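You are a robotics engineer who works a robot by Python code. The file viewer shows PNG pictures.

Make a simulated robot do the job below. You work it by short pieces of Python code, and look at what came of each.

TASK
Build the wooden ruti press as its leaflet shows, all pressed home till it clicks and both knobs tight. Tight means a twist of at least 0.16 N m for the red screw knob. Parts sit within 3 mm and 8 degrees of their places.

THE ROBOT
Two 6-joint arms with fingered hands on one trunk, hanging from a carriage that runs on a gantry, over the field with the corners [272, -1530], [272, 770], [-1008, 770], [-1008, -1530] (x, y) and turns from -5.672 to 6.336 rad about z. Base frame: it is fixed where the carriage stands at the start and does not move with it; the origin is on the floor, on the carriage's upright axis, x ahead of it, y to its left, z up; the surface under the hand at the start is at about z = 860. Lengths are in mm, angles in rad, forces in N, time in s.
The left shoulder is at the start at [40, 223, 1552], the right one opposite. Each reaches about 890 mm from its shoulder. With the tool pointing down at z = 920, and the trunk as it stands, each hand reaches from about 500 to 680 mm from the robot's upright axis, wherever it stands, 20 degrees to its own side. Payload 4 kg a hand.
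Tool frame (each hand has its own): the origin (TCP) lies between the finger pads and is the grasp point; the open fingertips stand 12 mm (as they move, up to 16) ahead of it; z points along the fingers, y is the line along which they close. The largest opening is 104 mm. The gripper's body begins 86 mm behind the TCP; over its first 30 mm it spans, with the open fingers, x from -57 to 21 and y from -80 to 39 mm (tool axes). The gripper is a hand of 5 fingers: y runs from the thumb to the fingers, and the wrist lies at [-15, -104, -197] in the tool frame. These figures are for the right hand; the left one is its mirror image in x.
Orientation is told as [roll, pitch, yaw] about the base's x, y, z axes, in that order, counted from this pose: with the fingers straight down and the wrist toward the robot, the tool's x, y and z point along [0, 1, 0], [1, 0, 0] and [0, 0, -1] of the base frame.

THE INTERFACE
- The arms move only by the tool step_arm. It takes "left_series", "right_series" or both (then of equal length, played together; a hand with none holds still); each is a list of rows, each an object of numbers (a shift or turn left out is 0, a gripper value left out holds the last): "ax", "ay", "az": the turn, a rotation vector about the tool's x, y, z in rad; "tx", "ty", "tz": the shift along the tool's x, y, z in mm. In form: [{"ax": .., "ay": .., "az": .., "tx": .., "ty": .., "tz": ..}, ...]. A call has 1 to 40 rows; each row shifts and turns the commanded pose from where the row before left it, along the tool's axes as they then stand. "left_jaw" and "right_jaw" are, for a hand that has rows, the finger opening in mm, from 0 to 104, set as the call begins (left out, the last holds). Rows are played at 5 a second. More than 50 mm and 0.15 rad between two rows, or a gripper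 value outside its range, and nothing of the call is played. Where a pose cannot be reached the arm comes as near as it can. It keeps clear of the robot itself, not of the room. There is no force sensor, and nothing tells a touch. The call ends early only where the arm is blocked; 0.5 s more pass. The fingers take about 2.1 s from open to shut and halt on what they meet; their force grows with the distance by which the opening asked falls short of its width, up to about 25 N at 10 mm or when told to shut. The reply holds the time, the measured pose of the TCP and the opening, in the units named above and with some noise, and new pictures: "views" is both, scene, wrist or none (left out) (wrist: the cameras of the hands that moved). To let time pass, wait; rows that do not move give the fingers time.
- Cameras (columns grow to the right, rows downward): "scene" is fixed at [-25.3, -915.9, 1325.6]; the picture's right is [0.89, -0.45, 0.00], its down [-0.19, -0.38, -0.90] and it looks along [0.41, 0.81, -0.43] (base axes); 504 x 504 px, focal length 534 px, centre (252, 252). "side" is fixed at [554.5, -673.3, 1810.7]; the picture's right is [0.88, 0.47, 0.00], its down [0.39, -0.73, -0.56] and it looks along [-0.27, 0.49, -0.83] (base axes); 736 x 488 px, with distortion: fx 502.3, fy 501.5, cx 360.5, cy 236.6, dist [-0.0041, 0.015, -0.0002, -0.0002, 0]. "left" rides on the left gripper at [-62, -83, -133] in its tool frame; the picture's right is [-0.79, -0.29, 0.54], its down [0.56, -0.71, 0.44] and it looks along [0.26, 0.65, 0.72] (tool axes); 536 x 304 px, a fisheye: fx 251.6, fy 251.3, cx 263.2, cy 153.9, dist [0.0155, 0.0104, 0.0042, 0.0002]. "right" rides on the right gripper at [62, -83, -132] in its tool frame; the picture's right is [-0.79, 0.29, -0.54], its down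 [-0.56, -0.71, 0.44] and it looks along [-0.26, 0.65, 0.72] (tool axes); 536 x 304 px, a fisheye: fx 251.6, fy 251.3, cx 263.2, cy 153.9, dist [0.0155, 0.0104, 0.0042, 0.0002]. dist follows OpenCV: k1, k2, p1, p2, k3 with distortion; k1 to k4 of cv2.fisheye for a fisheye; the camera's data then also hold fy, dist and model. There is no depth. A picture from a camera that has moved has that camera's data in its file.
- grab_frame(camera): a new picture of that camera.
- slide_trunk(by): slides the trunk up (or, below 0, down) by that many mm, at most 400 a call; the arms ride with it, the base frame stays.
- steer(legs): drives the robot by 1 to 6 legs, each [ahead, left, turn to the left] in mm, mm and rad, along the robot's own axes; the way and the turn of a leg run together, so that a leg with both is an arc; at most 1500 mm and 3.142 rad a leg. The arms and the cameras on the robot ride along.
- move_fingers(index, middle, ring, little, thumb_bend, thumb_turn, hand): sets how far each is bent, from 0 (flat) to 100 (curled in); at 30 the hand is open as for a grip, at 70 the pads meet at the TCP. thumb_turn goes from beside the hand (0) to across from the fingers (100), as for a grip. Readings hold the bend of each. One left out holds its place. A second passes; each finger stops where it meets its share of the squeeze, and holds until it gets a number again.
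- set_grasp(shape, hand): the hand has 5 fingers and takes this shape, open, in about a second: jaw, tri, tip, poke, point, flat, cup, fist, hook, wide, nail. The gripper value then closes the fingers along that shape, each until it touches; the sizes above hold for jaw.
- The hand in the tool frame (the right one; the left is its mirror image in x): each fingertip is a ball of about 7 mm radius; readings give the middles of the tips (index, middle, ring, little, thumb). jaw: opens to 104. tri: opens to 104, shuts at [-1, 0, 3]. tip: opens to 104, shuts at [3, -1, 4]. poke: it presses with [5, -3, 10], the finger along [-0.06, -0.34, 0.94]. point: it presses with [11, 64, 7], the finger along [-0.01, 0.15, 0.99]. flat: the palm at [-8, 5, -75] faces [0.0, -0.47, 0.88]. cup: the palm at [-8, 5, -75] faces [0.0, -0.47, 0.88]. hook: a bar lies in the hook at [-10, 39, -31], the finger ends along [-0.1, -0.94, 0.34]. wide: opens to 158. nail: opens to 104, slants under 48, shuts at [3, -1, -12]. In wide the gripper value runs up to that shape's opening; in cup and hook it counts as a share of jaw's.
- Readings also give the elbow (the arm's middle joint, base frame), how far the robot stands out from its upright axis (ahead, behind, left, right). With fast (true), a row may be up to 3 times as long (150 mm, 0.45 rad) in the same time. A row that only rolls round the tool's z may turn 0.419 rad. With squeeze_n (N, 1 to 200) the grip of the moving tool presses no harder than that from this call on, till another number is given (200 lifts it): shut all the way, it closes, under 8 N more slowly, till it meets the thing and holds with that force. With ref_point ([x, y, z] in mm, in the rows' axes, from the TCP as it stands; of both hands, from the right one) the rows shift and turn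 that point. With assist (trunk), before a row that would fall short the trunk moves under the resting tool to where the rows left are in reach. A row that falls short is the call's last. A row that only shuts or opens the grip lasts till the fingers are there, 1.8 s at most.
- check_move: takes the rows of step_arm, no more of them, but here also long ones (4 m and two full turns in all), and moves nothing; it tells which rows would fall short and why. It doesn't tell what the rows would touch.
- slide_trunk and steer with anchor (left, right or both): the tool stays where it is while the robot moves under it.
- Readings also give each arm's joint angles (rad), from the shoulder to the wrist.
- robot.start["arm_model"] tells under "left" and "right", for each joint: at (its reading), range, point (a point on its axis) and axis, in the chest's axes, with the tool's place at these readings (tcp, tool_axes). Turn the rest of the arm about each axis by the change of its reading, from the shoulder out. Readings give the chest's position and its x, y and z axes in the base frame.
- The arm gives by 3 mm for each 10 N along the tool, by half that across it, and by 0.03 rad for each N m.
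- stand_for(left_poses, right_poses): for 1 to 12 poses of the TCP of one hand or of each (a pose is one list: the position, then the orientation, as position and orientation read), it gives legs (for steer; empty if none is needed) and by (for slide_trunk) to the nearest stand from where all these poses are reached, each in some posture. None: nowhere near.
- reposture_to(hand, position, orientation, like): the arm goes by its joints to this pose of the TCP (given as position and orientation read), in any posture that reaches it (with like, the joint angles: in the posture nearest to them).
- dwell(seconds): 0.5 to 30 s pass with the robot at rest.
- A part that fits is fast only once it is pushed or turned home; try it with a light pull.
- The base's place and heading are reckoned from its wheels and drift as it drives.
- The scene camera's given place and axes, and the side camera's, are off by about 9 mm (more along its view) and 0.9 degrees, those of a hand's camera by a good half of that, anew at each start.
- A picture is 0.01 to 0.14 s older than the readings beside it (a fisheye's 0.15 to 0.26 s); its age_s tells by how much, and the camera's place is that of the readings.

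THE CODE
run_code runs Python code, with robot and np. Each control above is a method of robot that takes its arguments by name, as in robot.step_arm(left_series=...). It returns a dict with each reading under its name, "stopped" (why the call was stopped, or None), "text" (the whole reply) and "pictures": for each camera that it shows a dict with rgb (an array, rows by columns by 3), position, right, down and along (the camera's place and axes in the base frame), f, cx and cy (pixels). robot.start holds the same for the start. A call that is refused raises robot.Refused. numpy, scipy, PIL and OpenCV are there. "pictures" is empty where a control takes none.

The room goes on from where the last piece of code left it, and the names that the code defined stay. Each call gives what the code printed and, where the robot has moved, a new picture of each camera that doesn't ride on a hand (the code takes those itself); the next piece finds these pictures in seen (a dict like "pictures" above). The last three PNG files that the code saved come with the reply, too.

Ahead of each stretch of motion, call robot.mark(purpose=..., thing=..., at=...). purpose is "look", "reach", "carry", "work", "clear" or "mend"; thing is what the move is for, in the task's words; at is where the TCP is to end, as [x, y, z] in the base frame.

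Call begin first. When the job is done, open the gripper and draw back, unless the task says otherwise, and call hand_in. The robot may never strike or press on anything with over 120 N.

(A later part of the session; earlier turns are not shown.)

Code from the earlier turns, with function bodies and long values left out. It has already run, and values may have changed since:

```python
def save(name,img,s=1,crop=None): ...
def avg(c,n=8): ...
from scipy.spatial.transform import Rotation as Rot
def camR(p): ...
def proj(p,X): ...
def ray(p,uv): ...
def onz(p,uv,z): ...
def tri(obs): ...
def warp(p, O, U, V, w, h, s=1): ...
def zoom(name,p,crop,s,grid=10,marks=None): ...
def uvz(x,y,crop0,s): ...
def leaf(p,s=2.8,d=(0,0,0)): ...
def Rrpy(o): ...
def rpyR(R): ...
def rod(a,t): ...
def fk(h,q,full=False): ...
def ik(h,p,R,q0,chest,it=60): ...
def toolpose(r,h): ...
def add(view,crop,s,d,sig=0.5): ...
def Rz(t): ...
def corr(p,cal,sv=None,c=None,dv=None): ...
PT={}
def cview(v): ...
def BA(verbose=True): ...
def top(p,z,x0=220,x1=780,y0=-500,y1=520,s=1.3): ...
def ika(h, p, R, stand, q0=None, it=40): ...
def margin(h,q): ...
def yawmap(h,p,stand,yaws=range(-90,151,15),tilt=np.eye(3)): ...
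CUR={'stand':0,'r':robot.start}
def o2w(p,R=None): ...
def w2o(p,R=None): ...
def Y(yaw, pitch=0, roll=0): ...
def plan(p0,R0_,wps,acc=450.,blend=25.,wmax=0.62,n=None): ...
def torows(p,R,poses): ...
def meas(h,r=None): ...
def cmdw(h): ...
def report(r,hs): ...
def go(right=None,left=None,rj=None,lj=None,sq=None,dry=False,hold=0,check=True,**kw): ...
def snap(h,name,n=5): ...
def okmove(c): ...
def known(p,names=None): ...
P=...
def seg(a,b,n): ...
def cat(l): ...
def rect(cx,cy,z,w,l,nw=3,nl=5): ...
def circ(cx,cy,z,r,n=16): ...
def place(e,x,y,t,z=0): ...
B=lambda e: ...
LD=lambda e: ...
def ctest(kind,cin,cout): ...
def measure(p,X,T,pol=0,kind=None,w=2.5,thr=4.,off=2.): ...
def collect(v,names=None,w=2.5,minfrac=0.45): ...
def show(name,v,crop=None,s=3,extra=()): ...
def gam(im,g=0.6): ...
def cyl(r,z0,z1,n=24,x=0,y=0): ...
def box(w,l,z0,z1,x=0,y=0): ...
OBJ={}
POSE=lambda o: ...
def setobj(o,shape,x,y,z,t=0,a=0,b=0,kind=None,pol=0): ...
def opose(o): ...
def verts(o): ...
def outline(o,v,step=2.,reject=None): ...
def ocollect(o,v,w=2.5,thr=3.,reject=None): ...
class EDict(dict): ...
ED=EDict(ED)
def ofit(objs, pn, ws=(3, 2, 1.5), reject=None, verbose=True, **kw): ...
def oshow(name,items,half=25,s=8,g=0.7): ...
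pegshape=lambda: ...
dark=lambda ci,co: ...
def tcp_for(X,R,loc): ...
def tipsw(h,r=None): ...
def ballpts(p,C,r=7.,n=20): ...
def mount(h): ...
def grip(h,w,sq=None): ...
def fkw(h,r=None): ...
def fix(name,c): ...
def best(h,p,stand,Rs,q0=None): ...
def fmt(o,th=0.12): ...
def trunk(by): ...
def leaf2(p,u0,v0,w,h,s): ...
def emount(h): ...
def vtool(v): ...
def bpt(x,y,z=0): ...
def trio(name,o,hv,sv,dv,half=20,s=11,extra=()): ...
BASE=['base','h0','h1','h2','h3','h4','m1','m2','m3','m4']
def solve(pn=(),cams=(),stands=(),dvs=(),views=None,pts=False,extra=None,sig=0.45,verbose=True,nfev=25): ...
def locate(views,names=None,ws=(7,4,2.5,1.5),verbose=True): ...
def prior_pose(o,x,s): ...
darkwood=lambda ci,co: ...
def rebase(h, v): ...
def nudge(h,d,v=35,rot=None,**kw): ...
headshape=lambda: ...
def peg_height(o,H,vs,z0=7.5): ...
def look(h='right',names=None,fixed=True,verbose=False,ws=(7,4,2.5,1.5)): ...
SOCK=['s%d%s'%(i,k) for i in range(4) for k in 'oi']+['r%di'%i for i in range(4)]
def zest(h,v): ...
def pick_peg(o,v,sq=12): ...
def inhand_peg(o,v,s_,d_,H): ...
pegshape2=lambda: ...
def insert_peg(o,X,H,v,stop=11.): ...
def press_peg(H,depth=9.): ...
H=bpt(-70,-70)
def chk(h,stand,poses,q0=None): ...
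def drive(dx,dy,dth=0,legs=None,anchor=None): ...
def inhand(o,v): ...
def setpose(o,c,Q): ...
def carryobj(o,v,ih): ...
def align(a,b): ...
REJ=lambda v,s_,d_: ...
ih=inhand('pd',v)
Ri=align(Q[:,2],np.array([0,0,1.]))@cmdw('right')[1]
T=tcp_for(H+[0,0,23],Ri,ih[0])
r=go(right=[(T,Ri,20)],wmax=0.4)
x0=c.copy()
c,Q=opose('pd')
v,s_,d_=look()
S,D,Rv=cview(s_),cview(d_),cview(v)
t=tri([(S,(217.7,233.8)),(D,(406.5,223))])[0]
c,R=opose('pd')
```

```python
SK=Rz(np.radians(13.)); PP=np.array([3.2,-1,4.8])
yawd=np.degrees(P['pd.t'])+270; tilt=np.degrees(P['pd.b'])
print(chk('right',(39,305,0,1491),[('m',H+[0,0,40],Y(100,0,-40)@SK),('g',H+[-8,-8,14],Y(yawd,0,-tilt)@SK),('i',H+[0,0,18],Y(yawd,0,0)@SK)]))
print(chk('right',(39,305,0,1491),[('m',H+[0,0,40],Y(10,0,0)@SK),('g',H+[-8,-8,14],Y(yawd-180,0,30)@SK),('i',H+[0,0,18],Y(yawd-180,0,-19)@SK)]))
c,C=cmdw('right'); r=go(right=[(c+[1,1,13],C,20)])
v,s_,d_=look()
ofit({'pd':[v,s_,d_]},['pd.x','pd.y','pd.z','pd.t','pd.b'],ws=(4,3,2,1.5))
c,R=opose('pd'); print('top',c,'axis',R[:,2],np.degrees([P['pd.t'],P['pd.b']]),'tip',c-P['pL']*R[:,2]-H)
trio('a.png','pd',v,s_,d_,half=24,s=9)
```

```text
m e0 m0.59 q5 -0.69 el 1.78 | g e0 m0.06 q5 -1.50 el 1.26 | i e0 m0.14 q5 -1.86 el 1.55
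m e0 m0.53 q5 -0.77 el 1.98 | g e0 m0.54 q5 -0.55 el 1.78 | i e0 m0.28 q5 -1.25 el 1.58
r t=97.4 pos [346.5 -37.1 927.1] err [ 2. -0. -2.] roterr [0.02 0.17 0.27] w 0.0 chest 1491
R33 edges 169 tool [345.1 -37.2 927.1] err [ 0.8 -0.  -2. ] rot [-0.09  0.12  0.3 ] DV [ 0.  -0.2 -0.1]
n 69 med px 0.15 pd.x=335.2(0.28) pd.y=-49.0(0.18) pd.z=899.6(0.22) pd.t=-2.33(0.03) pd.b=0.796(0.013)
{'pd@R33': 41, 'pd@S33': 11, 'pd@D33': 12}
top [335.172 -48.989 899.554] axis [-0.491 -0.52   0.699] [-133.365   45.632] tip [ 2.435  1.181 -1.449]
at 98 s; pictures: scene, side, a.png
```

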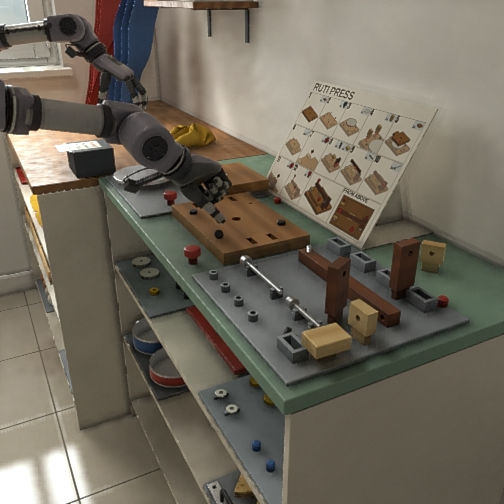

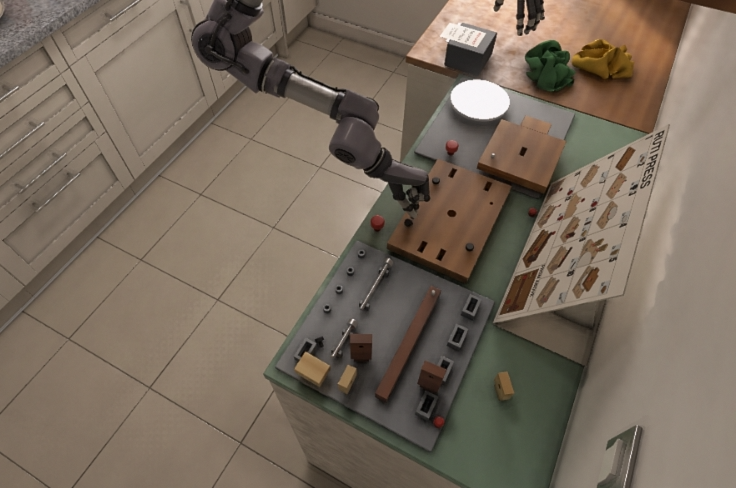

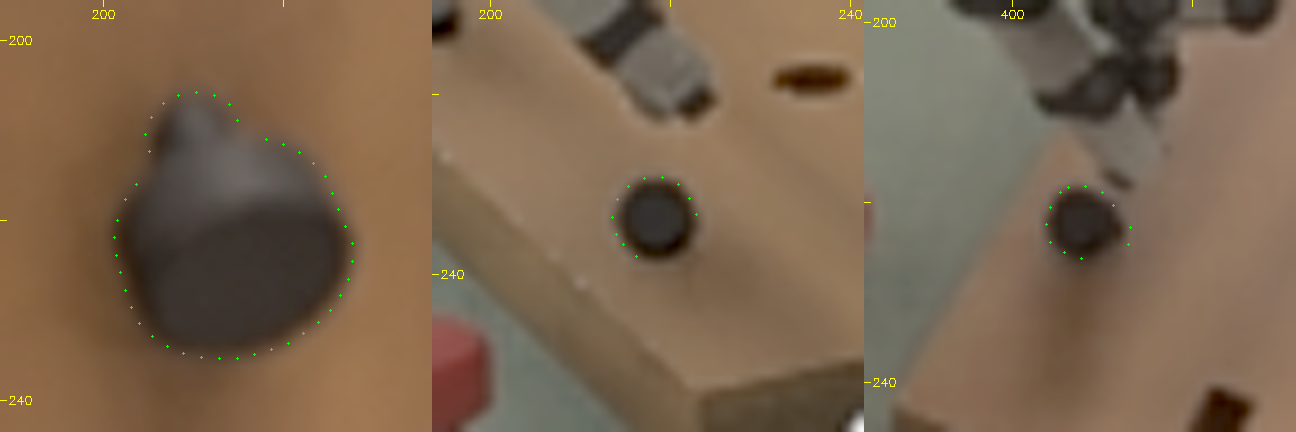

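```python
c,R=opose('pd'); PC=c-4.3*R[:,2]; yawd=np.degrees(P['pd.t'])+90; tilt=np.degrees(P['pd.b']); rebase('right',v)
Rg=Y(yawd,0,30)@SK; G=tcp_for(PC+[0,0,0.6],Rg,PP); Rm=Y(5,0,2)@SK
r=go(right=[(tcp_for(PC+[3,3,36],Rm,PP),Rm,120,15),(G+[0,0,21],Rg,120)],rj=30)
v,s_,d_=look(); ofit({'pd':[v,s_]},['pd.x','pd.y','pd.t','pd.b'],ws=(3,2,1.5)); trio('a.png','pd',v,s_,d_,half=24,s=9); print(r['right_fingertips'])
```

```text
r t=102.7 pos [333.3 -50.  920.8] err [-0.6  0.7  0.2] roterr [-0.39  0.18 -0.09] w 27.7 chest 1491
R34 edges 171 tool [333.1 -51.3 920.7] err [-0.9 -0.6  0. ] rot [-0.38  0.16  0.35] DV [-0.5 -0.5 -1.5]
n 47 med px 0.13 pd.x=335.9(0.15) pd.y=-49.6(0.24) pd.t=-2.16(0.034) pd.b=0.768(0.028)
{'pd@R34': 35, 'pd@S34': 8}
[[6.7, 22.1, 4.9], [-9.8, -4.7, -47.0], [-26.1, -6.7, -56.3], [-41.9, -9.8, -62.0], [-0.4, -23.7, 2.4]]
at 103 s; pictures: scene, side, a.png
```

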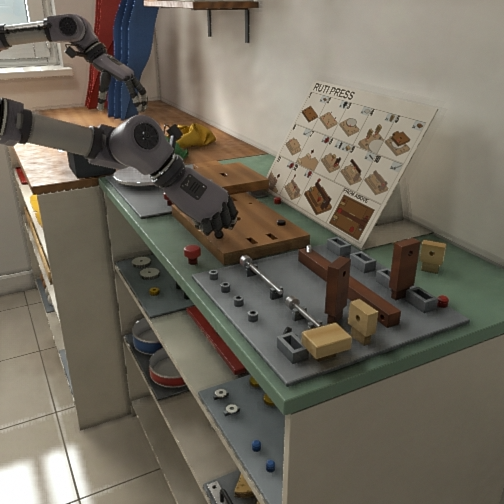

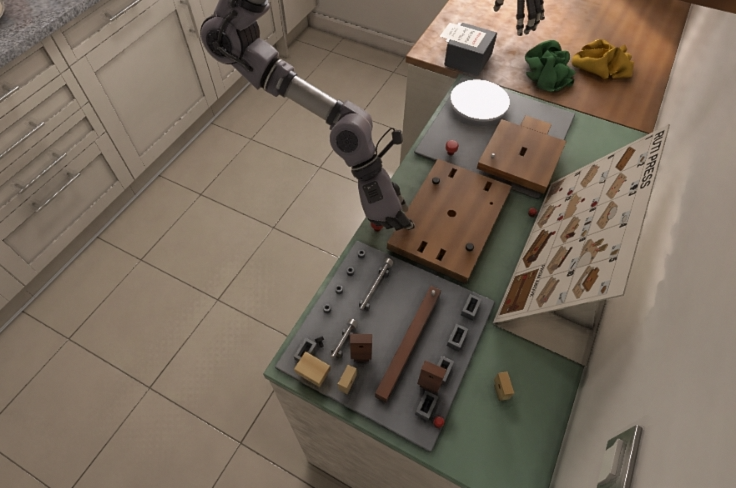

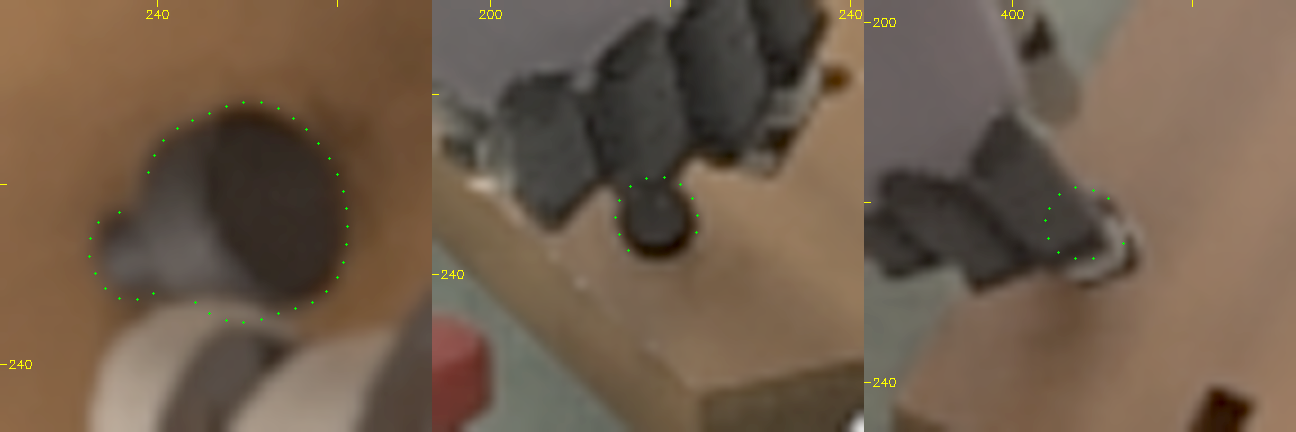

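```python
P['pd.t']=np.radians(-126); P['pd.b']=np.radians(45); P['pd.x']=335.7; P['pd.y']=-49.4
c,R=opose('pd'); PC=c-4.4*R[:,2]; rebase('right',v)
Rg=Y(-36,0,30)@SK; G=tcp_for(PC+[0,0,0.6],Rg,PP)
r=go(right=[(G+[0,0,11],Rg,30,4),(G+[0,0,-0.5],Rg,22)])
v,s_,d_=look(); p,R=vtool(v); e=p+R@PP-PC; print('pinch-head',e,'in peg frame',e@opose('pd')[1])
trio('a.png','pd',v,s_,d_,half=24,s=9)
```

```text
r t=103.9 pos [336.  -49.9 899.1] err [1.4 1.4 0.1] roterr [-0.29 -0.08  0.16] w 27.7 chest 1491
R35 edges 191 tool [335.4 -52.1 899.6] err [ 0.8 -0.3  0.6] rot [-0.04  0.02  0.21] DV [ 0.4 -2.2  0.3]
pinch-head [ 0.723 -0.8    0.669] in peg frame [-0.316  1.056  0.63 ]
at 104 s; pictures: scene, side, a.png
```

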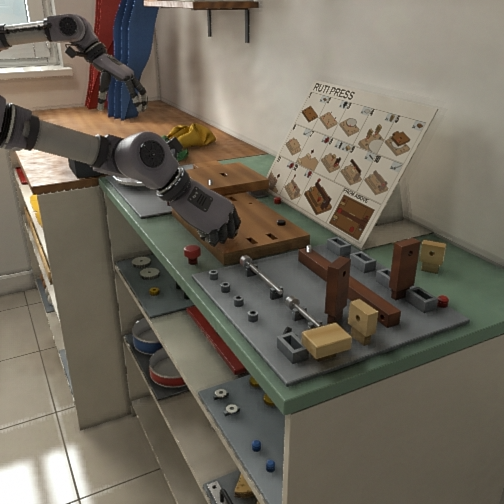

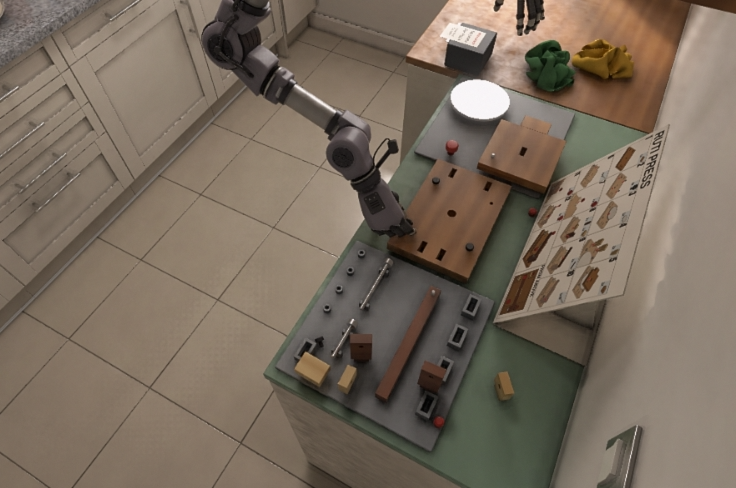

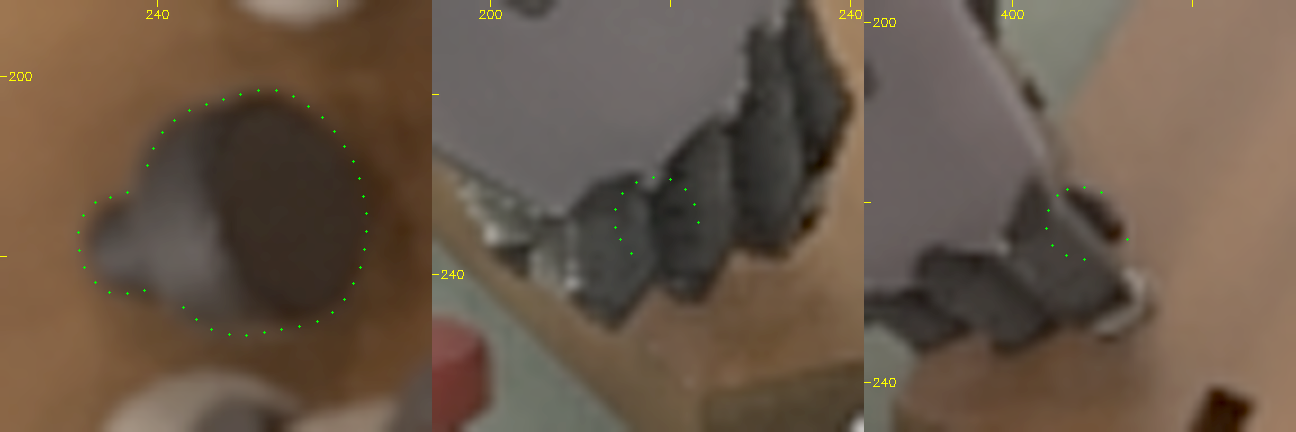

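```python
r=go(right=[(cmdw('right')[0]+[0.1,0.6,0],Rg,5)],rj=0,sq=5,hold=5); print(r['right_fingertips'])
v,s_,d_=look(); trio('a.png','pd',v,s_,d_,half=24,s=9)
```

```text
r t=106.0 pos [335.7 -50.3 898.9] err [ 1.1  0.9 -0.1] roterr [-0.2   0.08  0.13] w 14.0 chest 1491
[[5.7, 12.6, 4.3], [-9.7, -4.0, -55.8], [-27.0, -6.3, -62.6], [-41.8, -8.4, -67.7], [-0.9, -16.0, 2.9]]
R36 edges 193 tool [335.2 -52.  898.9] err [ 0.6 -0.3 -0.1] rot [-0.03  0.07  0.15] DV [ 0.3 -1.6 -0.1]
at 106 s; pictures: scene, side, a.png
```

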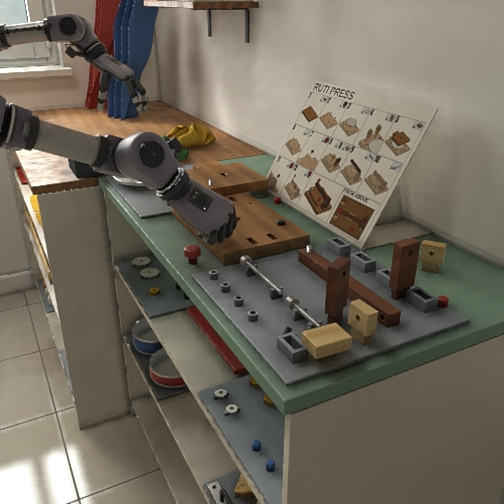

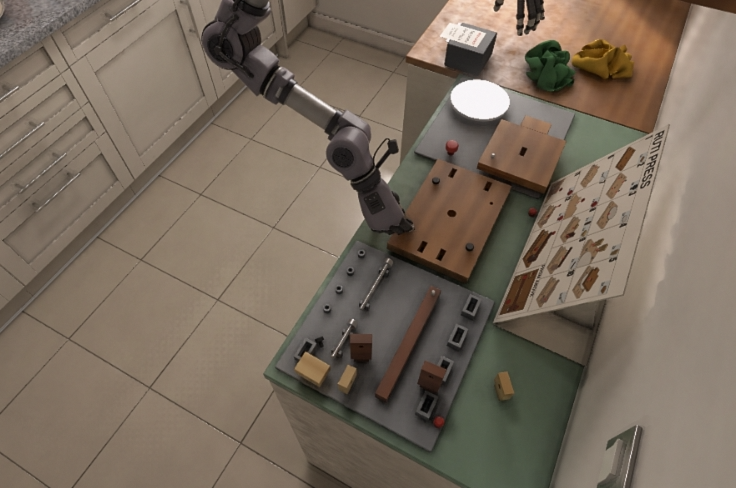

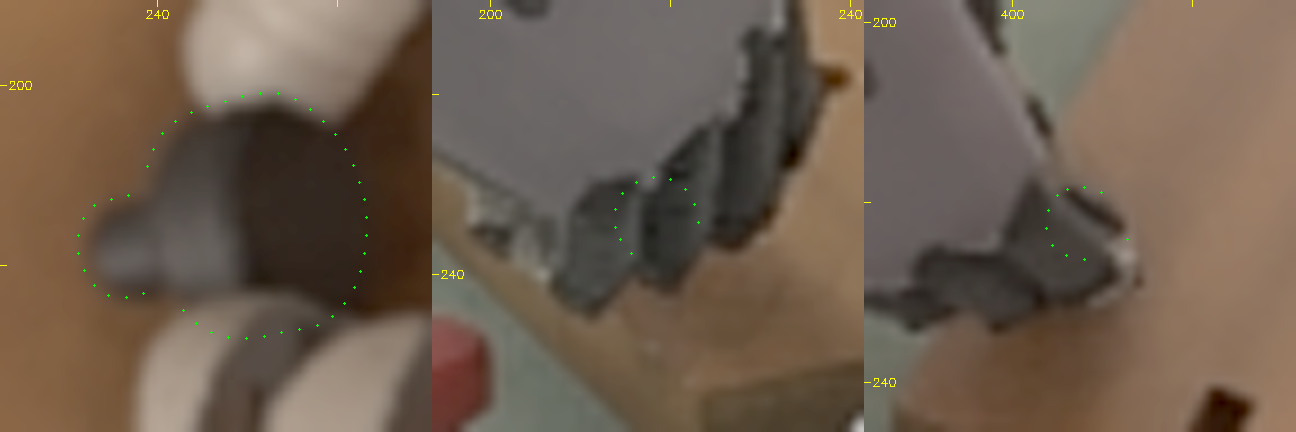

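```python
dk=lambda ci,co:(ci.mean(1)<85)&(np.abs(ci[:,0]-ci[:,2])<30)&(co[:,0]>1.45*co[:,2])
OBJ['pd']=(pegshape2,1,dk); x0=opose('pd')[0].copy()
ofit({'pd':[v]},['pd.x','pd.y','pd.z','pd.t','pd.b'],ws=(3,2,1.5),reject={v:lambda q:(q[1]>221 and q[0]>239) or (q[1]<204 and q[0]>243)},extra=lambda:np.r_[prior_pose('pd',x0,1.)(),((opose('pd')[0]-P['pL']*opose('pd')[1][:,2])-H-[1.2,1.4,-1.2])/0.8])
c,Q=opose('pd'); print(c,Q[:,2],np.degrees([P['pd.t'],P['pd.b']]),'tip',c-P['pL']*Q[:,2]-H)
ih=inhand('pd',v); rebase('right',v); C=cmdw('right')[1]; tipl=ih[0]-P['pL']*ih[1][:,2]; tip0=c-P['pL']*Q[:,2]
rv=Rot.from_matrix(align(Q[:,2],np.array([0,0,1.]))).as_rotvec(); wps=[]
for f in (0.25,0.5,0.75,1.):
    Rf=Rot.from_rotvec(f*rv).as_matrix()@C; tp=tip0+(H+[0,0,-0.3]-tip0)*min(1,1.3*f)+[0,0,0.6*np.sin(np.pi*f)]
    wps.append((tcp_for(tp,Rf,tipl),Rf,30,20))
r=go(right=wps,wmax=0.5); print(r['right_fingertips'])
v,s_,d_=look(); carryobj('pd',v,ih); c,Q=opose('pd'); print('pred tip',c-P['pL']*Q[:,2]-H); trio('a.png','pd',v,s_,d_,half=24,s=9,extra=[ED['h1'][0]()[0]])
```

```text
n 25 med px 0.13 pd.x=335.4(0.46) pd.y=-49.8(0.5) pd.z=899.5(0.62) pd.t=-2.15(0.05) pd.b=0.807(0.023)
{'pd@R36': 14}
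[335.412 -49.767 899.519] [-0.397 -0.603  0.692] [-123.367   46.222] tip [ 0.828  2.045 -1.338]
r t=108.2 pos [343.9 -39.2 907.4] err [ 1.6  2.9 -0.2] roterr [0.11 0.21 0.  ] w 14.0 chest 1491
[[5.7, 12.6, 4.3], [-10.0, -3.2, -56.2], [-27.2, -4.1, -62.7], [-42.4, -8.0, -69.3], [-0.9, -16.0, 2.9]]
R37 edges 120 tool [342.5 -40.5 908. ] err [0.4 2.3 0.4] rot [ 0.36 -0.1  -0.19] DV [-0.9 -2.5  1.5]
pred tip [0.342 1.649 0.067]
at 108 s; pictures: scene, side, a.png
```

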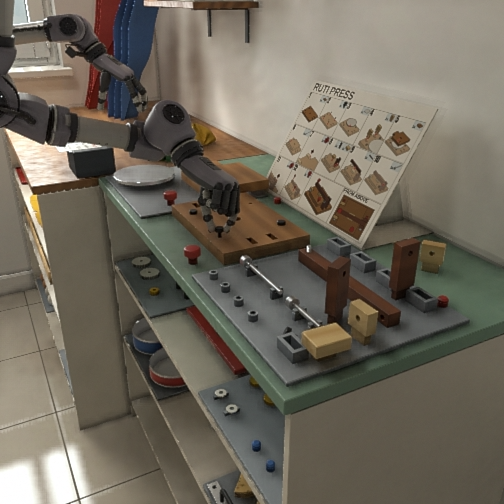

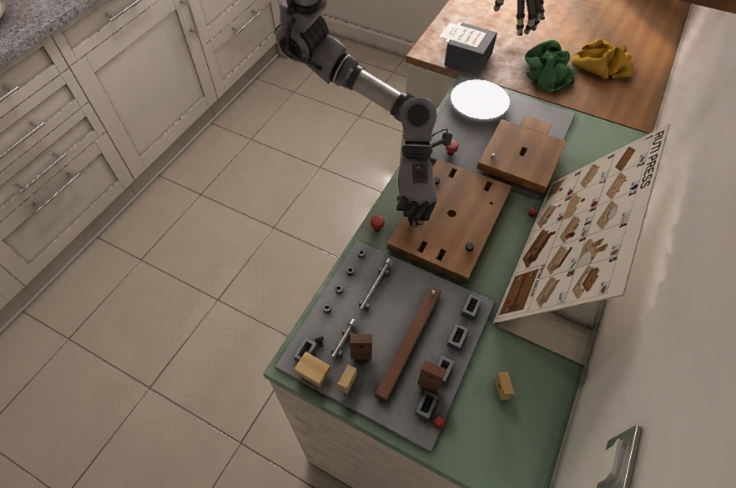

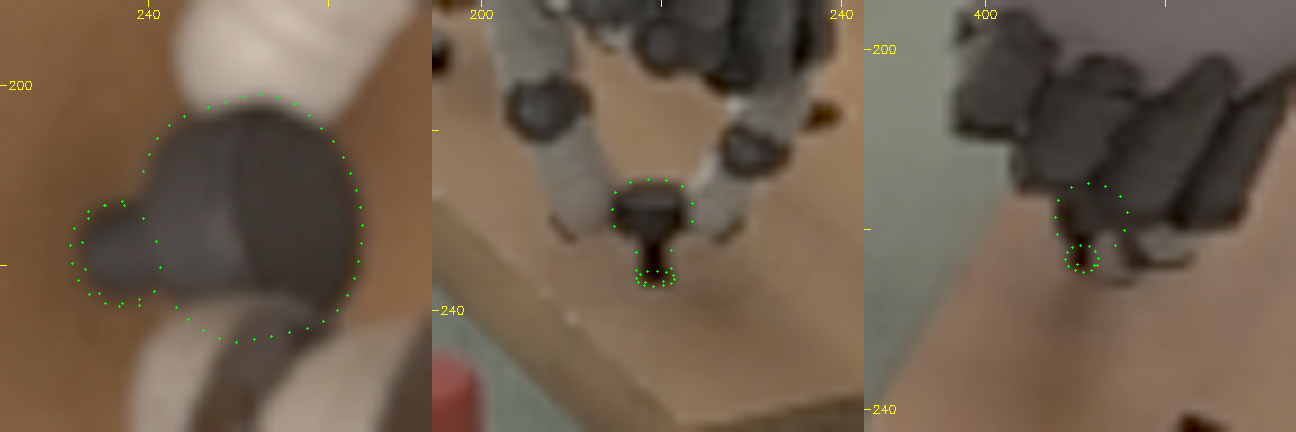

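```python
robot.mark(purpose='work',thing='black peg',at=[342,-41,901])
c,C=cmdw('right')
r=go(right=[(c+[-0.3,-1.0,-1.5],C,10,1),(c+[-0.3,-1.2,-7],C,14)]); print(r['right_fingertips'])
v,s_,d_=look(); carryobj('pd',v,ih); c,Q=opose('pd'); print('pred tip',c-P['pL']*Q[:,2]-H); trio('a.png','pd',v,s_,d_,half=24,s=9)
```

```text
r t=109.4 pos [342.7 -43.7 902.4] err [0.9 0.3 1.8] roterr [0.11 0.21 0.06] w 13.5 chest 1491
[[4.9, 11.4, 3.3], [-10.0, -3.2, -56.2], [-27.2, -4.1, -62.7], [-42.4, -8.0, -69.3], [-0.6, -13.5, 1.3]]
R38 edges 113 tool [342.1 -42.8 901.2] err [0.3 1.3 0.6] rot [ 0.13  0.17 -0.09] DV [ 0.1  1.1 -0.1]
pred tip [-0.215 -0.756 -6.687]
at 109 s; pictures: scene, side, a.png
```

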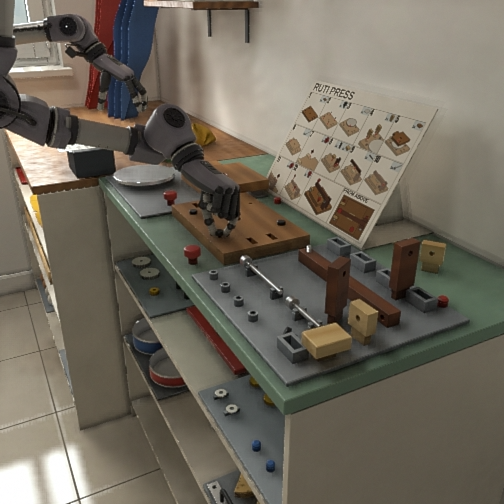

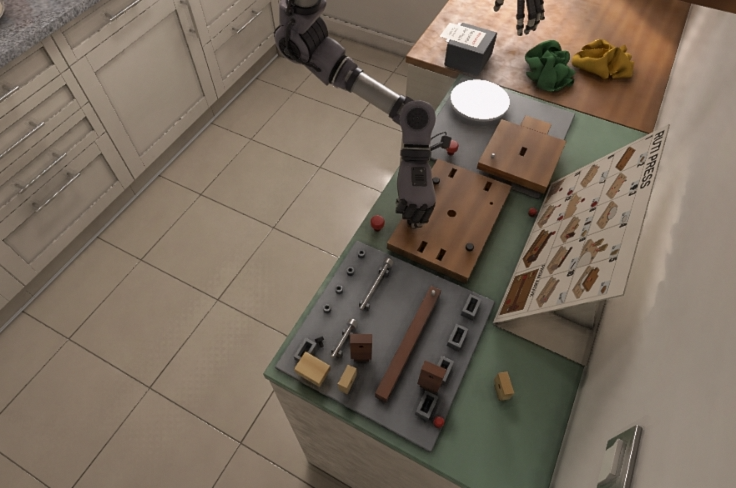

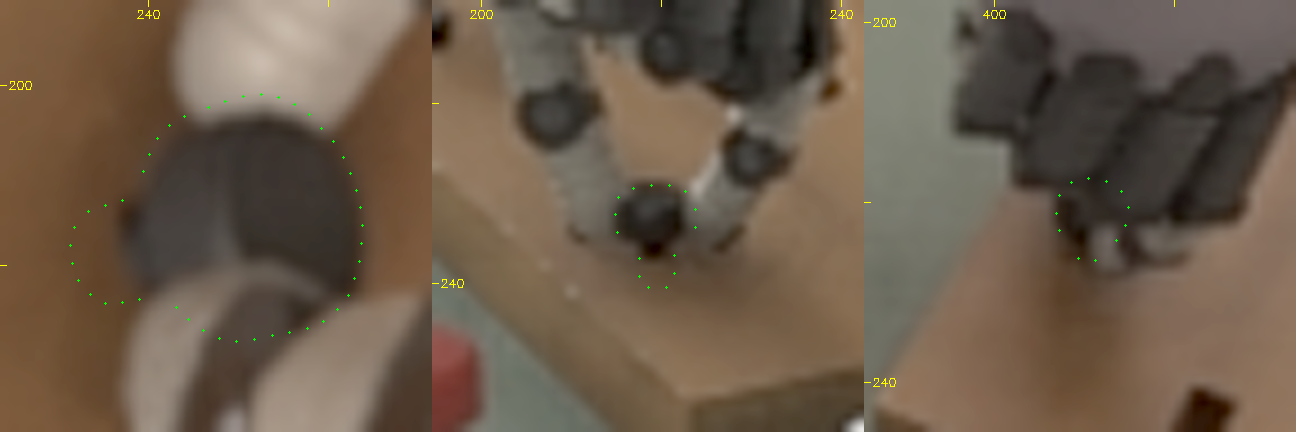

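```python
def release(h,w,hold=3):
    c,C=cmdw(h); return go(**{h:[(c+[0,0,0.8],C,5)],h[0]+'j':w},hold=hold)
r=release('right',32); print(r['right_fingertips'])
v,s_,d_=look(); OBJ['pd']=(pegshape2,1,darkwood); peg_height('pd',H,[v,s_],11); P['ph']=8.; trio('a.png','pd',v,s_,d_,half=24,s=9)
```

```text
r t=111.7 pos [342.4 -43.  902.6] err [0.5 1.2 1.2] roterr [0.19 0.28 0.  ] w 32.7 chest 1491
[[6.8, 22.3, 4.6], [-10.1, -3.8, -47.5], [-26.2, -7.3, -55.2], [-41.7, -10.3, -62.5], [-0.3, -26.0, 3.8]]
R39 edges 130 tool [342.6 -43.  902.6] err [0.8 1.4 1.2] rot [ 0.26  0.25 -0.15] DV [ 0.4  0.6 -0.1]
pd top above board 9.33 ph 9.67 [0.262 0.195]
at 112 s; pictures: scene, side, a.png
```

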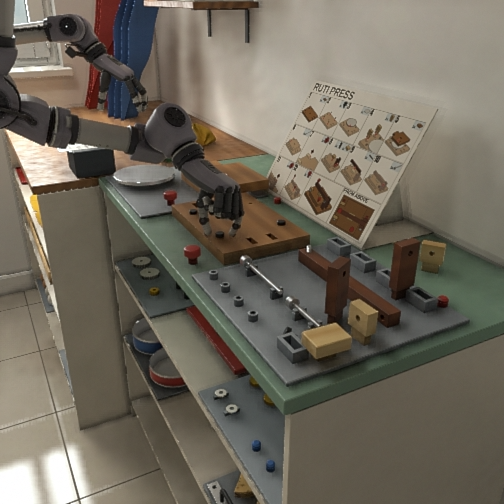

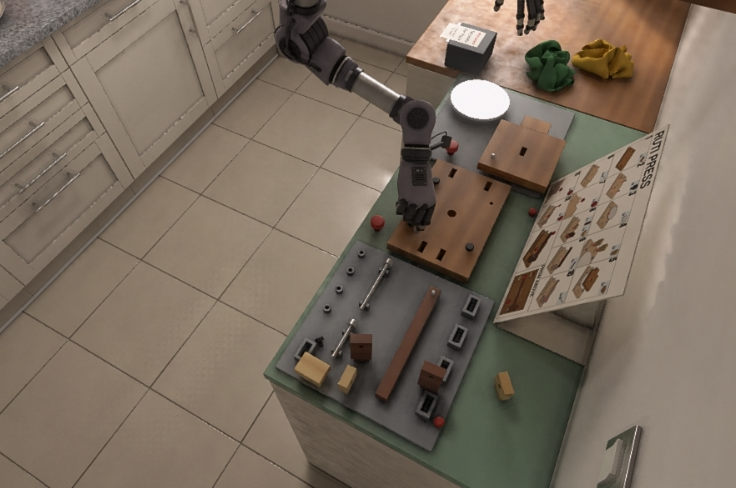

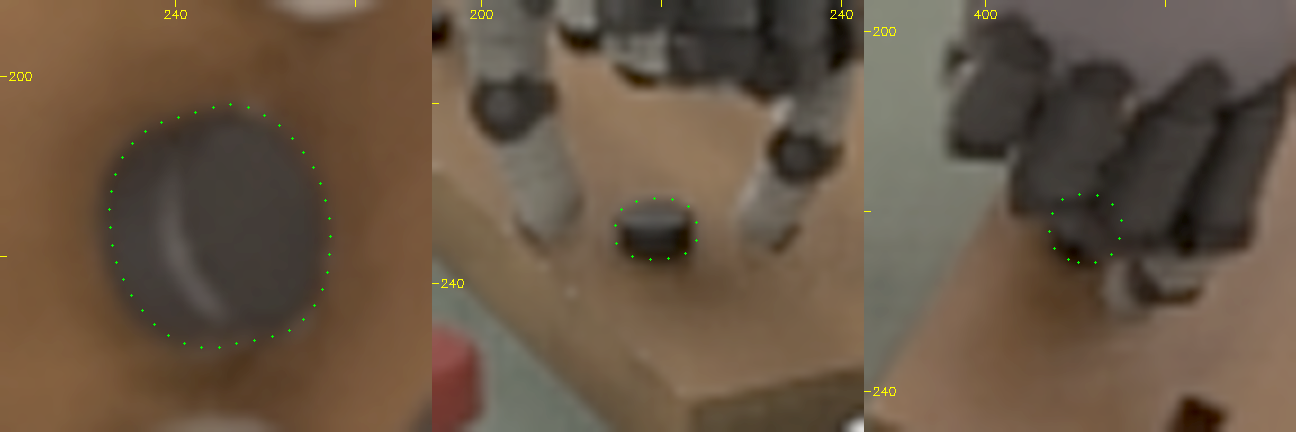

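```python
def thumb_press(H,Rp,top=9.3,over=9.5,rise=32):
    f=np.array(CUR['r']['right_fingertips'][4]); end=np.array([f[0],f[1]-1.0,12.5]); c,C=cmdw('right')
    T=tcp_for(H+[0,0,top],Rp,end)
    go(right=[(np.r_[c[:2],T[2]+7],C,50,5),(T+[0,0,6],Rp,60,4),(T+[0,0,-over-1.3],Rp,20)])
    print('thumb',CUR['r']['right_fingertips'][4],'thumb end above board',(meas('right')[0]+Rp@end-H).round(1))
    robot.mark(purpose='clear',thing='black peg',at=(T+[0,0,rise]).round().tolist())
    go(right=[(T+[0,0,rise],Rp,80)])
rebase('right',v); thumb_press(H,Y(-40))
v,s_,d_=look(); peg_height('pd',H,[v,s_,d_],8); P['ph']=8.; trio('a.png','pd',v,s_,d_,half=18,s=12)
```

```text
r t=114.0 pos [366.2 -58.1 907.7] err [ 2.9 -1.   9.5] roterr [0.58 0.34 0.25] w 33.0 chest 1492
thumb [-0.9, -26.5, 4.0] thumb end above board [ 2.9 -1.   8. ]
r t=115.2 pos [363.7 -57.  940.3] err [ 0.4  0.1 -0.7] roterr [-0.07 -0.09  0.08] w 30.1 chest 1491
R40 edges 190 tool [362.8 -55.5 937.7] err [-0.6  1.6 -3.4] rot [ 0.06  0.01 -0.03] DV [ 0.6  1.2 -2.7]
pd top above board 8.46 ph 9.80 [-0.251  0.138]
at 115 s; pictures: scene, side, a.png
```

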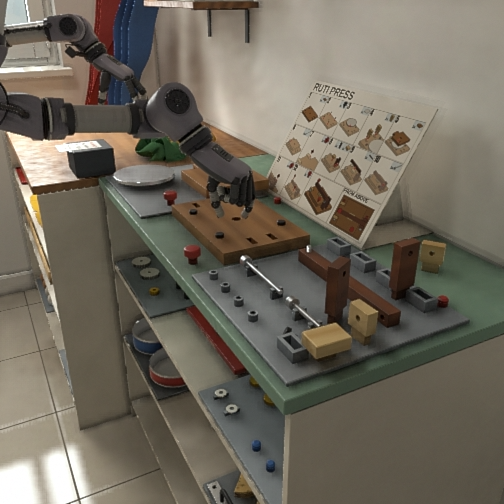

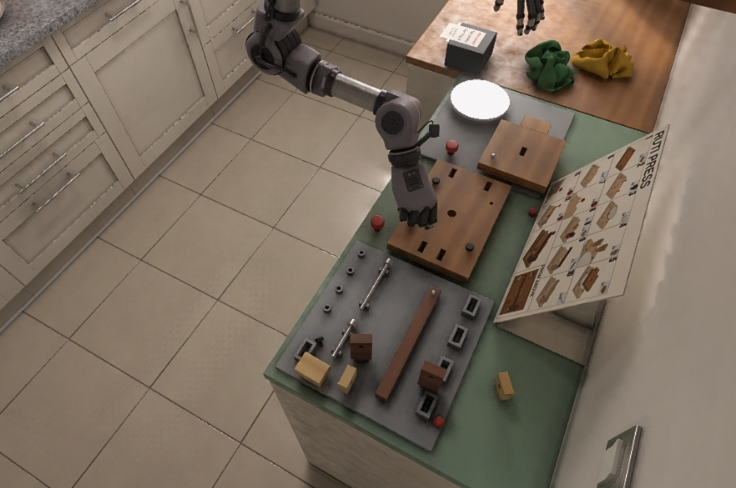

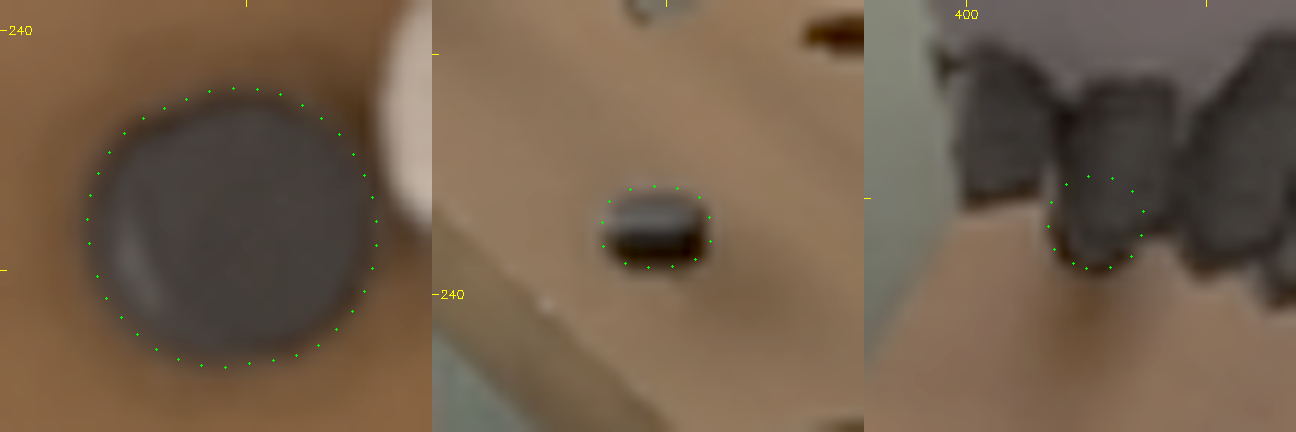

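```python
def top_only(H,views,z0=8.):
    out=[]
    for v in views:
        p=cview(v); d=(H-p['position'])[:2]; d/=np.linalg.norm(d); t=np.array([-d[1],d[0],0]); z=z0
        for it in range(3):
            X=np.array([H+[*(7.9*d),z]+k*t for k in (-2,-1,0,1,2)]); ok,e,n=measure(p,X,np.tile(t,(5,1)),1,None,1.8,2)
            if not ok.any(): z=np.nan; break
            g=((proj(p,X+[0,0,1])-proj(p,X))*n).sum(1); z+=np.median((((e-proj(p,X))*n).sum(1)/g)[ok])
        out.append(round(float(z),2))
    return out
print('d before/after',top_only(H,['S39',s_]))
print('b before/after/now',top_only(bpt(-70,70),['S10','S12','S17']))
print('c',top_only(bpt(70,-70),['S17','S21',s_]))
P['pR']=9.
for vs in (['R39','S39'],[v,s_]): peg_height('pd',H,vs,8); P['ph']=8.
```

```text
d before/after [9.15, 7.34]
b before/after/now [8.72, 7.79, 7.69]
c [7.04, 7.03, 6.99]
pd top above board 9.07 ph 9.19 [0.2   0.206]
pd top above board 8.23 ph 9.00 [-0.251  0.17 ]
at 115 s; pictures: none, as the robot has not moved
```

```python
P.update(tw_=6.,tl_=15.,th=20.,kw=8.,kl=20.,kh=39.,ow=8.,ol=18.5,oh=81.,gw=19.,gl=28.,gh=20.,gth=17.)
cheek=lambda:[box(P['kw'],P['kl'],0,P['kh']),box(P['tw_'],P['tl_'],-P['th'],0)]
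post=lambda:[box(P['ow'],P['ol'],0,P['oh']),box(P['tw_'],P['tl_'],-P['th'],0)]
block=lambda:[box(P['gw'],P['gl'],0,P['gh']),box(P['tw_'],P['tl_'],-P['gth'],0)]
yel=lambda ci,co:(ci[:,0]>1.35*ci[:,2])&(ci[:,1]>0.66*ci[:,0])&~((co[:,0]>1.35*co[:,2])&(co[:,1]>0.66*co[:,0])&(co[:,0]>co[:,1]*1.1))
brn=lambda ci,co:(ci[:,0]>1.3*ci[:,1])&~(co[:,0]>1.3*co[:,1])
def ang(a,b): d=PT[a]-PT[b]; return np.arctan2(d[1],d[0])-np.pi/2
setobj('k2',cheek,648.3,-299,878,ang('k2a','k2b'),kind=yel)
setobj('k1',cheek,388,-423,886,0.02,kind=yel)
setobj('o1',post,388.5,-365,886,ang('p1a','p1d'),kind=brn); setobj('o2',post,526,-356,886,ang('p2a','p2d'),kind=brn)
setobj('g',block,323.5,-434.3,883,ang('bb','ba'),kind=yel)
vs=[s_,d_]
ofit({'k2':vs+['R0','R1'],'k1':vs,'o1':vs+['R1','R2'],'o2':vs+['R0','R1'],'g':vs+['R4']},[o+'.'+k for o in('k1','k2','o1','o2','g') for k in 'xyzt']+['th','kw','kl','kh','ow','ol','oh','gw','gl','gh','gth','tw_','tl_'],ws=(5,3,2,1.5))
oshow('a.png',[(o,w) for o in('k1','k2','g') for w in vs],30,3); oshow('b.png',[('o1',s_),('o2',s_),('o1','R2'),('o2','R1')],55,3)
```

```text
n 701 med px 0.10 k1.x=391.5(0.21) k1.y=-424.7(0.28) k1.z=887.3(0.41) k1.t=0.0524(0.013) k2.x=649.0(0.21) k2.y=-299.2(0.13) k2.z=879.2(0.41) k2.t=0.639(0.014) o1.x=388.5(0.092) o1.y=-365.8(0.063) o1.z=887.6(0.32) o1.t=-1.09(0.0062) o2.x=525.7(0.11) o2.y=-356.9(0.066) o2.z=887.9(0.34) o2.t=-1.51(0.0051) g.x=322.5(0.15) g.y=-435.7(0.18) g.z=885.3(0.31) g.t=-1.61(0.0088) th=20.2(0.35) kw=8.6(0.18) kl=20.0(0.15) kh=36.2(0.41) ow=8.72(0.072) ol=19.7(0.07) oh=79.5(0.32) gw=19.6(0.17) gl=27.3(0.17) gh=19.6(0.41) gth=17.0(30) tw_=5.63(0.15) tl_=14.5(0.15)
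{'k2@S40': 33, 'k2@D40': 24, 'k2@R0': 34, 'k2@R1': 28, 'k1@S40': 44, 'k1@D40': 17, 'o1@S40': 43, 'o1@D40': 27, 'o1@R1': 43, 'o1@R2': 99, 'o2@S40': 63, 'o2@D40': 33, 'o2@R0': 43, 'o2@R1': 58, 'g@S40': 42, 'g@D40': 23, 'g@R4': 14}
at 115 s; pictures: a.png, b.png
```

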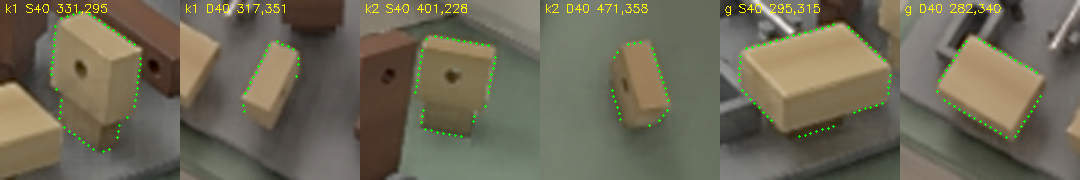

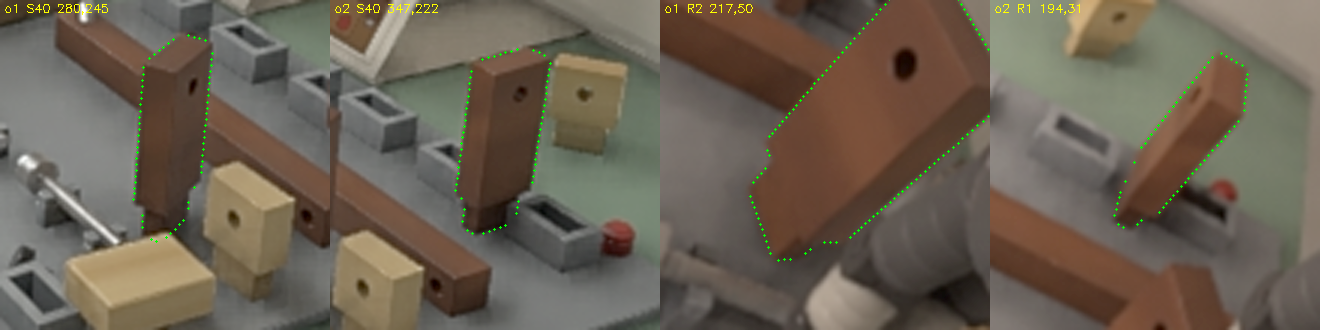

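```python
MZ=867.3; TZ=859.2; P.update(pR=9.,pr=3.9,pL=19.7,kw=8.8,ow=8.8,ol=19.8,gw=19.8,gl=27.4,gth=18.,tw_=5.8,tl_=14.7,th=20.,kh=36.,oh=79.8,gh=19.8)
setobj('pa',pegshape2,296,-370.5,876.3,np.radians(140),0,np.radians(86),kind=dark,pol=1)
ofit({'pa':[s_,d_,'D21','D20','R3']},['pa.x','pa.y','pa.z','pa.t','pa.b'],ws=(3,2,1.5),reject={s_:lambda q:q[1]>333-(q[0]-282)*0.2,'R3':lambda q:True})
c,Q=opose('pa'); print(c,np.degrees([P['pa.t'],P['pa.b']]),[V[:,2].min() for V in verts('pa')])
oshow('a.png',[('pa',s_),('pa',d_),('pa','R3'),('pa','R4')],20,8)
def pbox(X,c,t,hw,z0,z1):
    q=(X-[c[0],c[1],0.5*(z0+z1)])@Rz(t); d=np.abs(q)-[hw[0],hw[1],0.5*(z1-z0)]
    return np.linalg.norm(np.maximum(d,0),axis=1)+np.minimum(d.max(1),0)
def obox(o,w,l,z0,z1): return lambda X:pbox(X,(P[o+'.x'],P[o+'.y']),P[o+'.t'],(w,l),P[o+'.z']+z0,P[o+'.z']+z1)
fb=lambda c,hw,z0,z1,t=0:(lambda X:pbox(X,c,t,hw,z0,z1))
OBS={'g':obox('g',20,27.5,0,20),'k1':obox('k1',9,20,-20,36),'k2':obox('k2',9,20,-20,36),'o1':obox('o1',9,20,-20,80),'o2':obox('o2',9,20,-20,80),
 's5':fb((286.5,-404.7),(12.6,21.6),860,886),'pin2':fb((342,-357),(4,40),882,890),'pin2h':fb((342,-314),(10,7),876,896),'rest2':fb((342,-377),(12,4),860,886),'rest2b':fb((342,-337),(12,4),860,886),'r4':fb((277,-307),(8,8),860,881),'mat':fb((417,-292),(162,164),850,MZ)}
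def caps(L):
    X=[];Rr=[]
    for a,b,r0,r1 in L:
        a=np.array(a,float); b=np.array(b,float); n=max(2,int(np.linalg.norm(b-a)/3))
        X.append(np.linspace(a,b,n)); Rr.append(np.linspace(r0,r1,n))
    return np.vstack(X),np.concatenate(Rr)
def handmodel(w,shape='tip',h='right'):
    y=w/2+7; L=[]
    def fing(x0,x1,y,dz=0,dy=0):
        k=np.clip((y-7)/52,0,1); tip=(x0+(x1-x0)*k*0.7,y,5+dz); dip=(tip[0]+(x1-tip[0])*0.25,y+13-11*k,-7-5*k+dz); pip=(tip[0]+(x1-tip[0])*0.6,39+25*k+dy,-25-13*k+dz)
        return [(tip,dip,7.3,7.5),(dip,pip,7.5,8.5),(pip,(x1,28+dy,-72),8.5,10)]
    def curl(x,dz,dy): return [((x,28+dy,-72),(x,30+dy,-22+dz),10,8.5),((x,30+dy,-22+dz),(x+2,4+dy,-26+dz),8.5,7.5),((x+2,4+dy,-26+dz),(x+3,-5,-50+dz/2),7.5,7)]
    L+=fing(6,14,y)
    L+=curl(-10,1,0) if shape=='tip' else fing(-10,-10,y,1,1)
    L+=(fing(-26,-32,y,-4,0)+fing(-45,-55,y,-18,-6)) if shape=='jaw' else curl(-30,-3,-2)+curl(-49,-15,-8)
    k=np.clip((y-7)/52,0,1); L+=[((0,-y-1,4.5),(1,-y-11+9*k,-20),8,9),((1,-y-11+9*k,-20),(4,-35-22*k,-50),9,11),((4,-35-22*k,-50),(5,-35,-90),12,17)]
    for x in (5,-17,-40): L.append(((x,24,-76),(x*0.8-3,-48,-125),16,20))
    L+=[((-15,-55,-132),(-15,-104,-197),42,52),((62,-86,-137),(66,-96,-148),22,22),((62,-90,-145),(0,-85,-165),8,8)]
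    X,Rr=caps(L)
    if h=='left': X[:,0]*=-1
    return X,Rr
def clear(p,R,hm,obs=None,n=4):
    X=p+hm[0]@R.T; d={k:float((f(X)-hm[1]).min()) for k,f in OBS.items() if obs is None or k in obs}
    return {k:round(x,1) for k,x in sorted(d.items(),key=lambda t:t[1])[:n]}
PCa=c-9.85*Q[:,2]; hm=handmodel(26)
for dy in (0,-8):
  for roll in (0,-15,-25,-35):
    for pitch in (0,-6):
        Rg=Y(np.degrees(P['pa.t'])-180+dy,pitch,roll)@SK; print(dy,roll,pitch,clear(tcp_for(PCa+[0,0,1.2],Rg,PP),Rg,hm))
```

```text
n 58 med px 0.07 pa.x=295.7(0.23) pa.y=-371.1(0.35) pa.z=877.9(0.52) pa.t=2.47(0.027) pa.b=1.2(0.04)
{'pa@S40': 8, 'pa@D40': 15, 'pa@D21': 15, 'pa@D20': 15, 'pa@R3': 0}
[ 295.682 -371.144  877.924] [141.696  68.548] [np.float64(867.0601319346227), np.float64(867.0890801663877)]
0 0 0 {'g': -8.0, 'mat': 0.5, 'pin2': 1.8, 'rest2': 7.0}
0 0 -6 {'g': -4.8, 'mat': -1.6, 'pin2': 4.3, 'rest2': 7.0}
0 -15 0 {'pin2': -1.5, 'mat': 0.2, 'g': 0.7, 'rest2': 5.7}
0 -15 -6 {'mat': -2.0, 'pin2': 1.9, 'g': 3.3, 'rest2': 5.6}
0 -25 0 {'pin2': -3.5, 'mat': -0.1, 'rest2': 4.3, 'g': 7.1}
0 -25 -6 {'mat': -2.2, 'pin2': 0.0, 'rest2': 4.0, 'g': 10.1}
0 -35 0 {'pin2': -5.7, 'mat': -0.3, 'o1': 1.9, 'rest2': 2.9}
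0 -35 -6 {'mat': -2.4, 'pin2': -2.0, 'rest2': 2.5, 'o1': 7.0}
-8 0 0 {'g': -3.7, 'mat': 0.5, 'pin2': 6.3, 's5': 8.9}
-8 0 -6 {'g': -1.7, 'mat': -1.6, 'pin2': 7.8, 'rest2': 10.1}
-8 -15 0 {'mat': 0.2, 'g': 0.8, 'pin2': 1.8, 'rest2': 9.3}
-8 -15 -6 {'mat': -2.0, 'g': 4.0, 'pin2': 4.4, 'rest2': 9.1}
-8 -25 0 {'pin2': -1.2, 'mat': -0.1, 'g': 5.4, 'o1': 7.9}
-8 -25 -6 {'mat': -2.2, 'pin2': 2.0, 'rest2': 7.7, 'g': 8.6}
-8 -35 0 {'pin2': -3.9, 'o1': -1.7, 'mat': -0.3, 'rest2': 6.7}
-8 -35 -6 {'mat': -2.4, 'pin2': -0.5, 'o1': 3.8, 'rest2': 6.3}
at 115 s; pictures: a.png
```

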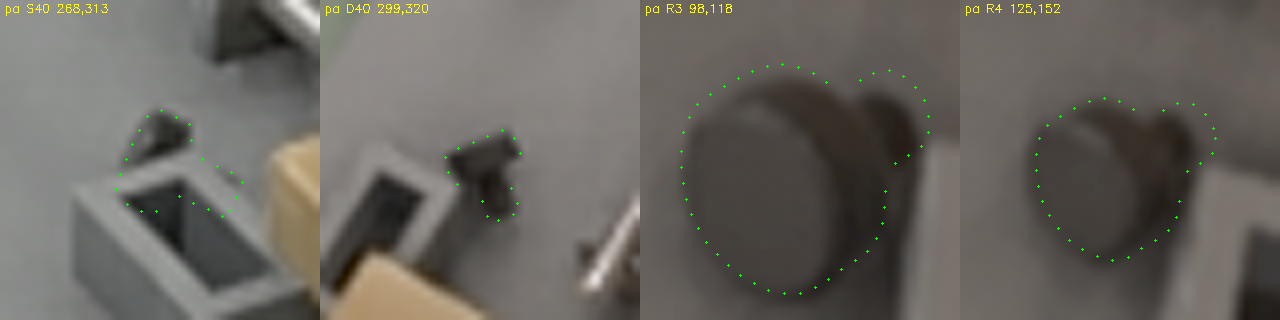

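```python
def pathclear(h,wps,hm,obs=None,**kw):
    ps=plan(*cmdw(h),wps,n=60,**kw); best={}
    for i,(p,R) in enumerate(ps):
        for k,d in clear(p,R,hm,obs,n=99).items():
            if d<best.get(k,(1e9,))[0]: best[k]=(d,i)
    return dict(sorted(best.items(),key=lambda t:t[1])[:5])
c,Q=opose('pa'); u=Q[:,2].copy(); u[2]=0; u/=np.linalg.norm(u); PCa=np.r_[c[:2]-9*u[:2],MZ+9.8]
Rg=Y(np.degrees(P['pa.t'])-180-7,-2,-19)@SK; G=tcp_for(PCa,Rg,PP); hm=handmodel(25); print(clear(G,Rg,hm))
wps=[([315,-200,962],Y(-48,0,-8),220,60),(G+[-8,14,62],Rg,200),(G+[0,0,24],Rg,60)]
print(pathclear('right',wps,hm))
robot.mark(purpose='mend',thing='black peg',at=G.round().tolist())
r=go(right=wps,rj=25); print(r['right_fingertips'])
STATIC=BASE+SOCK
v,s_,d_=look(); ofit({'pa':[v]},['pa.x','pa.y','pa.t'],ws=(4,3,2))
show('a.png',v,(130,90,400,304),4,extra=[outline('pa',v)()[0],box(12.6,21.6,886,886,286.5,-404.7),verts('g')[0]])
```

```text
{'mat': 1.0, 'pin2': 2.1, 'g': 4.7, 'rest2': 8.2}
{'g': (13.8, 59), 'rest2': (15.9, 59), 'o1': (16.1, 59), 'pin2': (16.6, 59), 's5': (16.6, 59)}
r t=118.5 pos [ 301.1 -376.8  906.9] err [-0.6  1.1  0.2] roterr [-0.13  0.04  0.1 ] w 25.7 chest 1491
[[6.7, 19.5, 4.1], [-10.1, -3.8, -47.5], [-25.8, -6.8, -55.9], [-41.7, -10.3, -62.5], [0.5, -20.9, 2.4]]
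R41 edges 0 tool [ 300.8 -377.   906. ] err [-0.8  0.9 -0.8] rot [-0.06 -0.09  0.11] DV [0. 0. 0.]
n 47 med px 0.17 pa.x=295.0(0.14) pa.y=-371.5(0.16) pa.t=2.5(0.019)
{'pa@R41': 44}
at 118 s; pictures: scene, side, a.png
```

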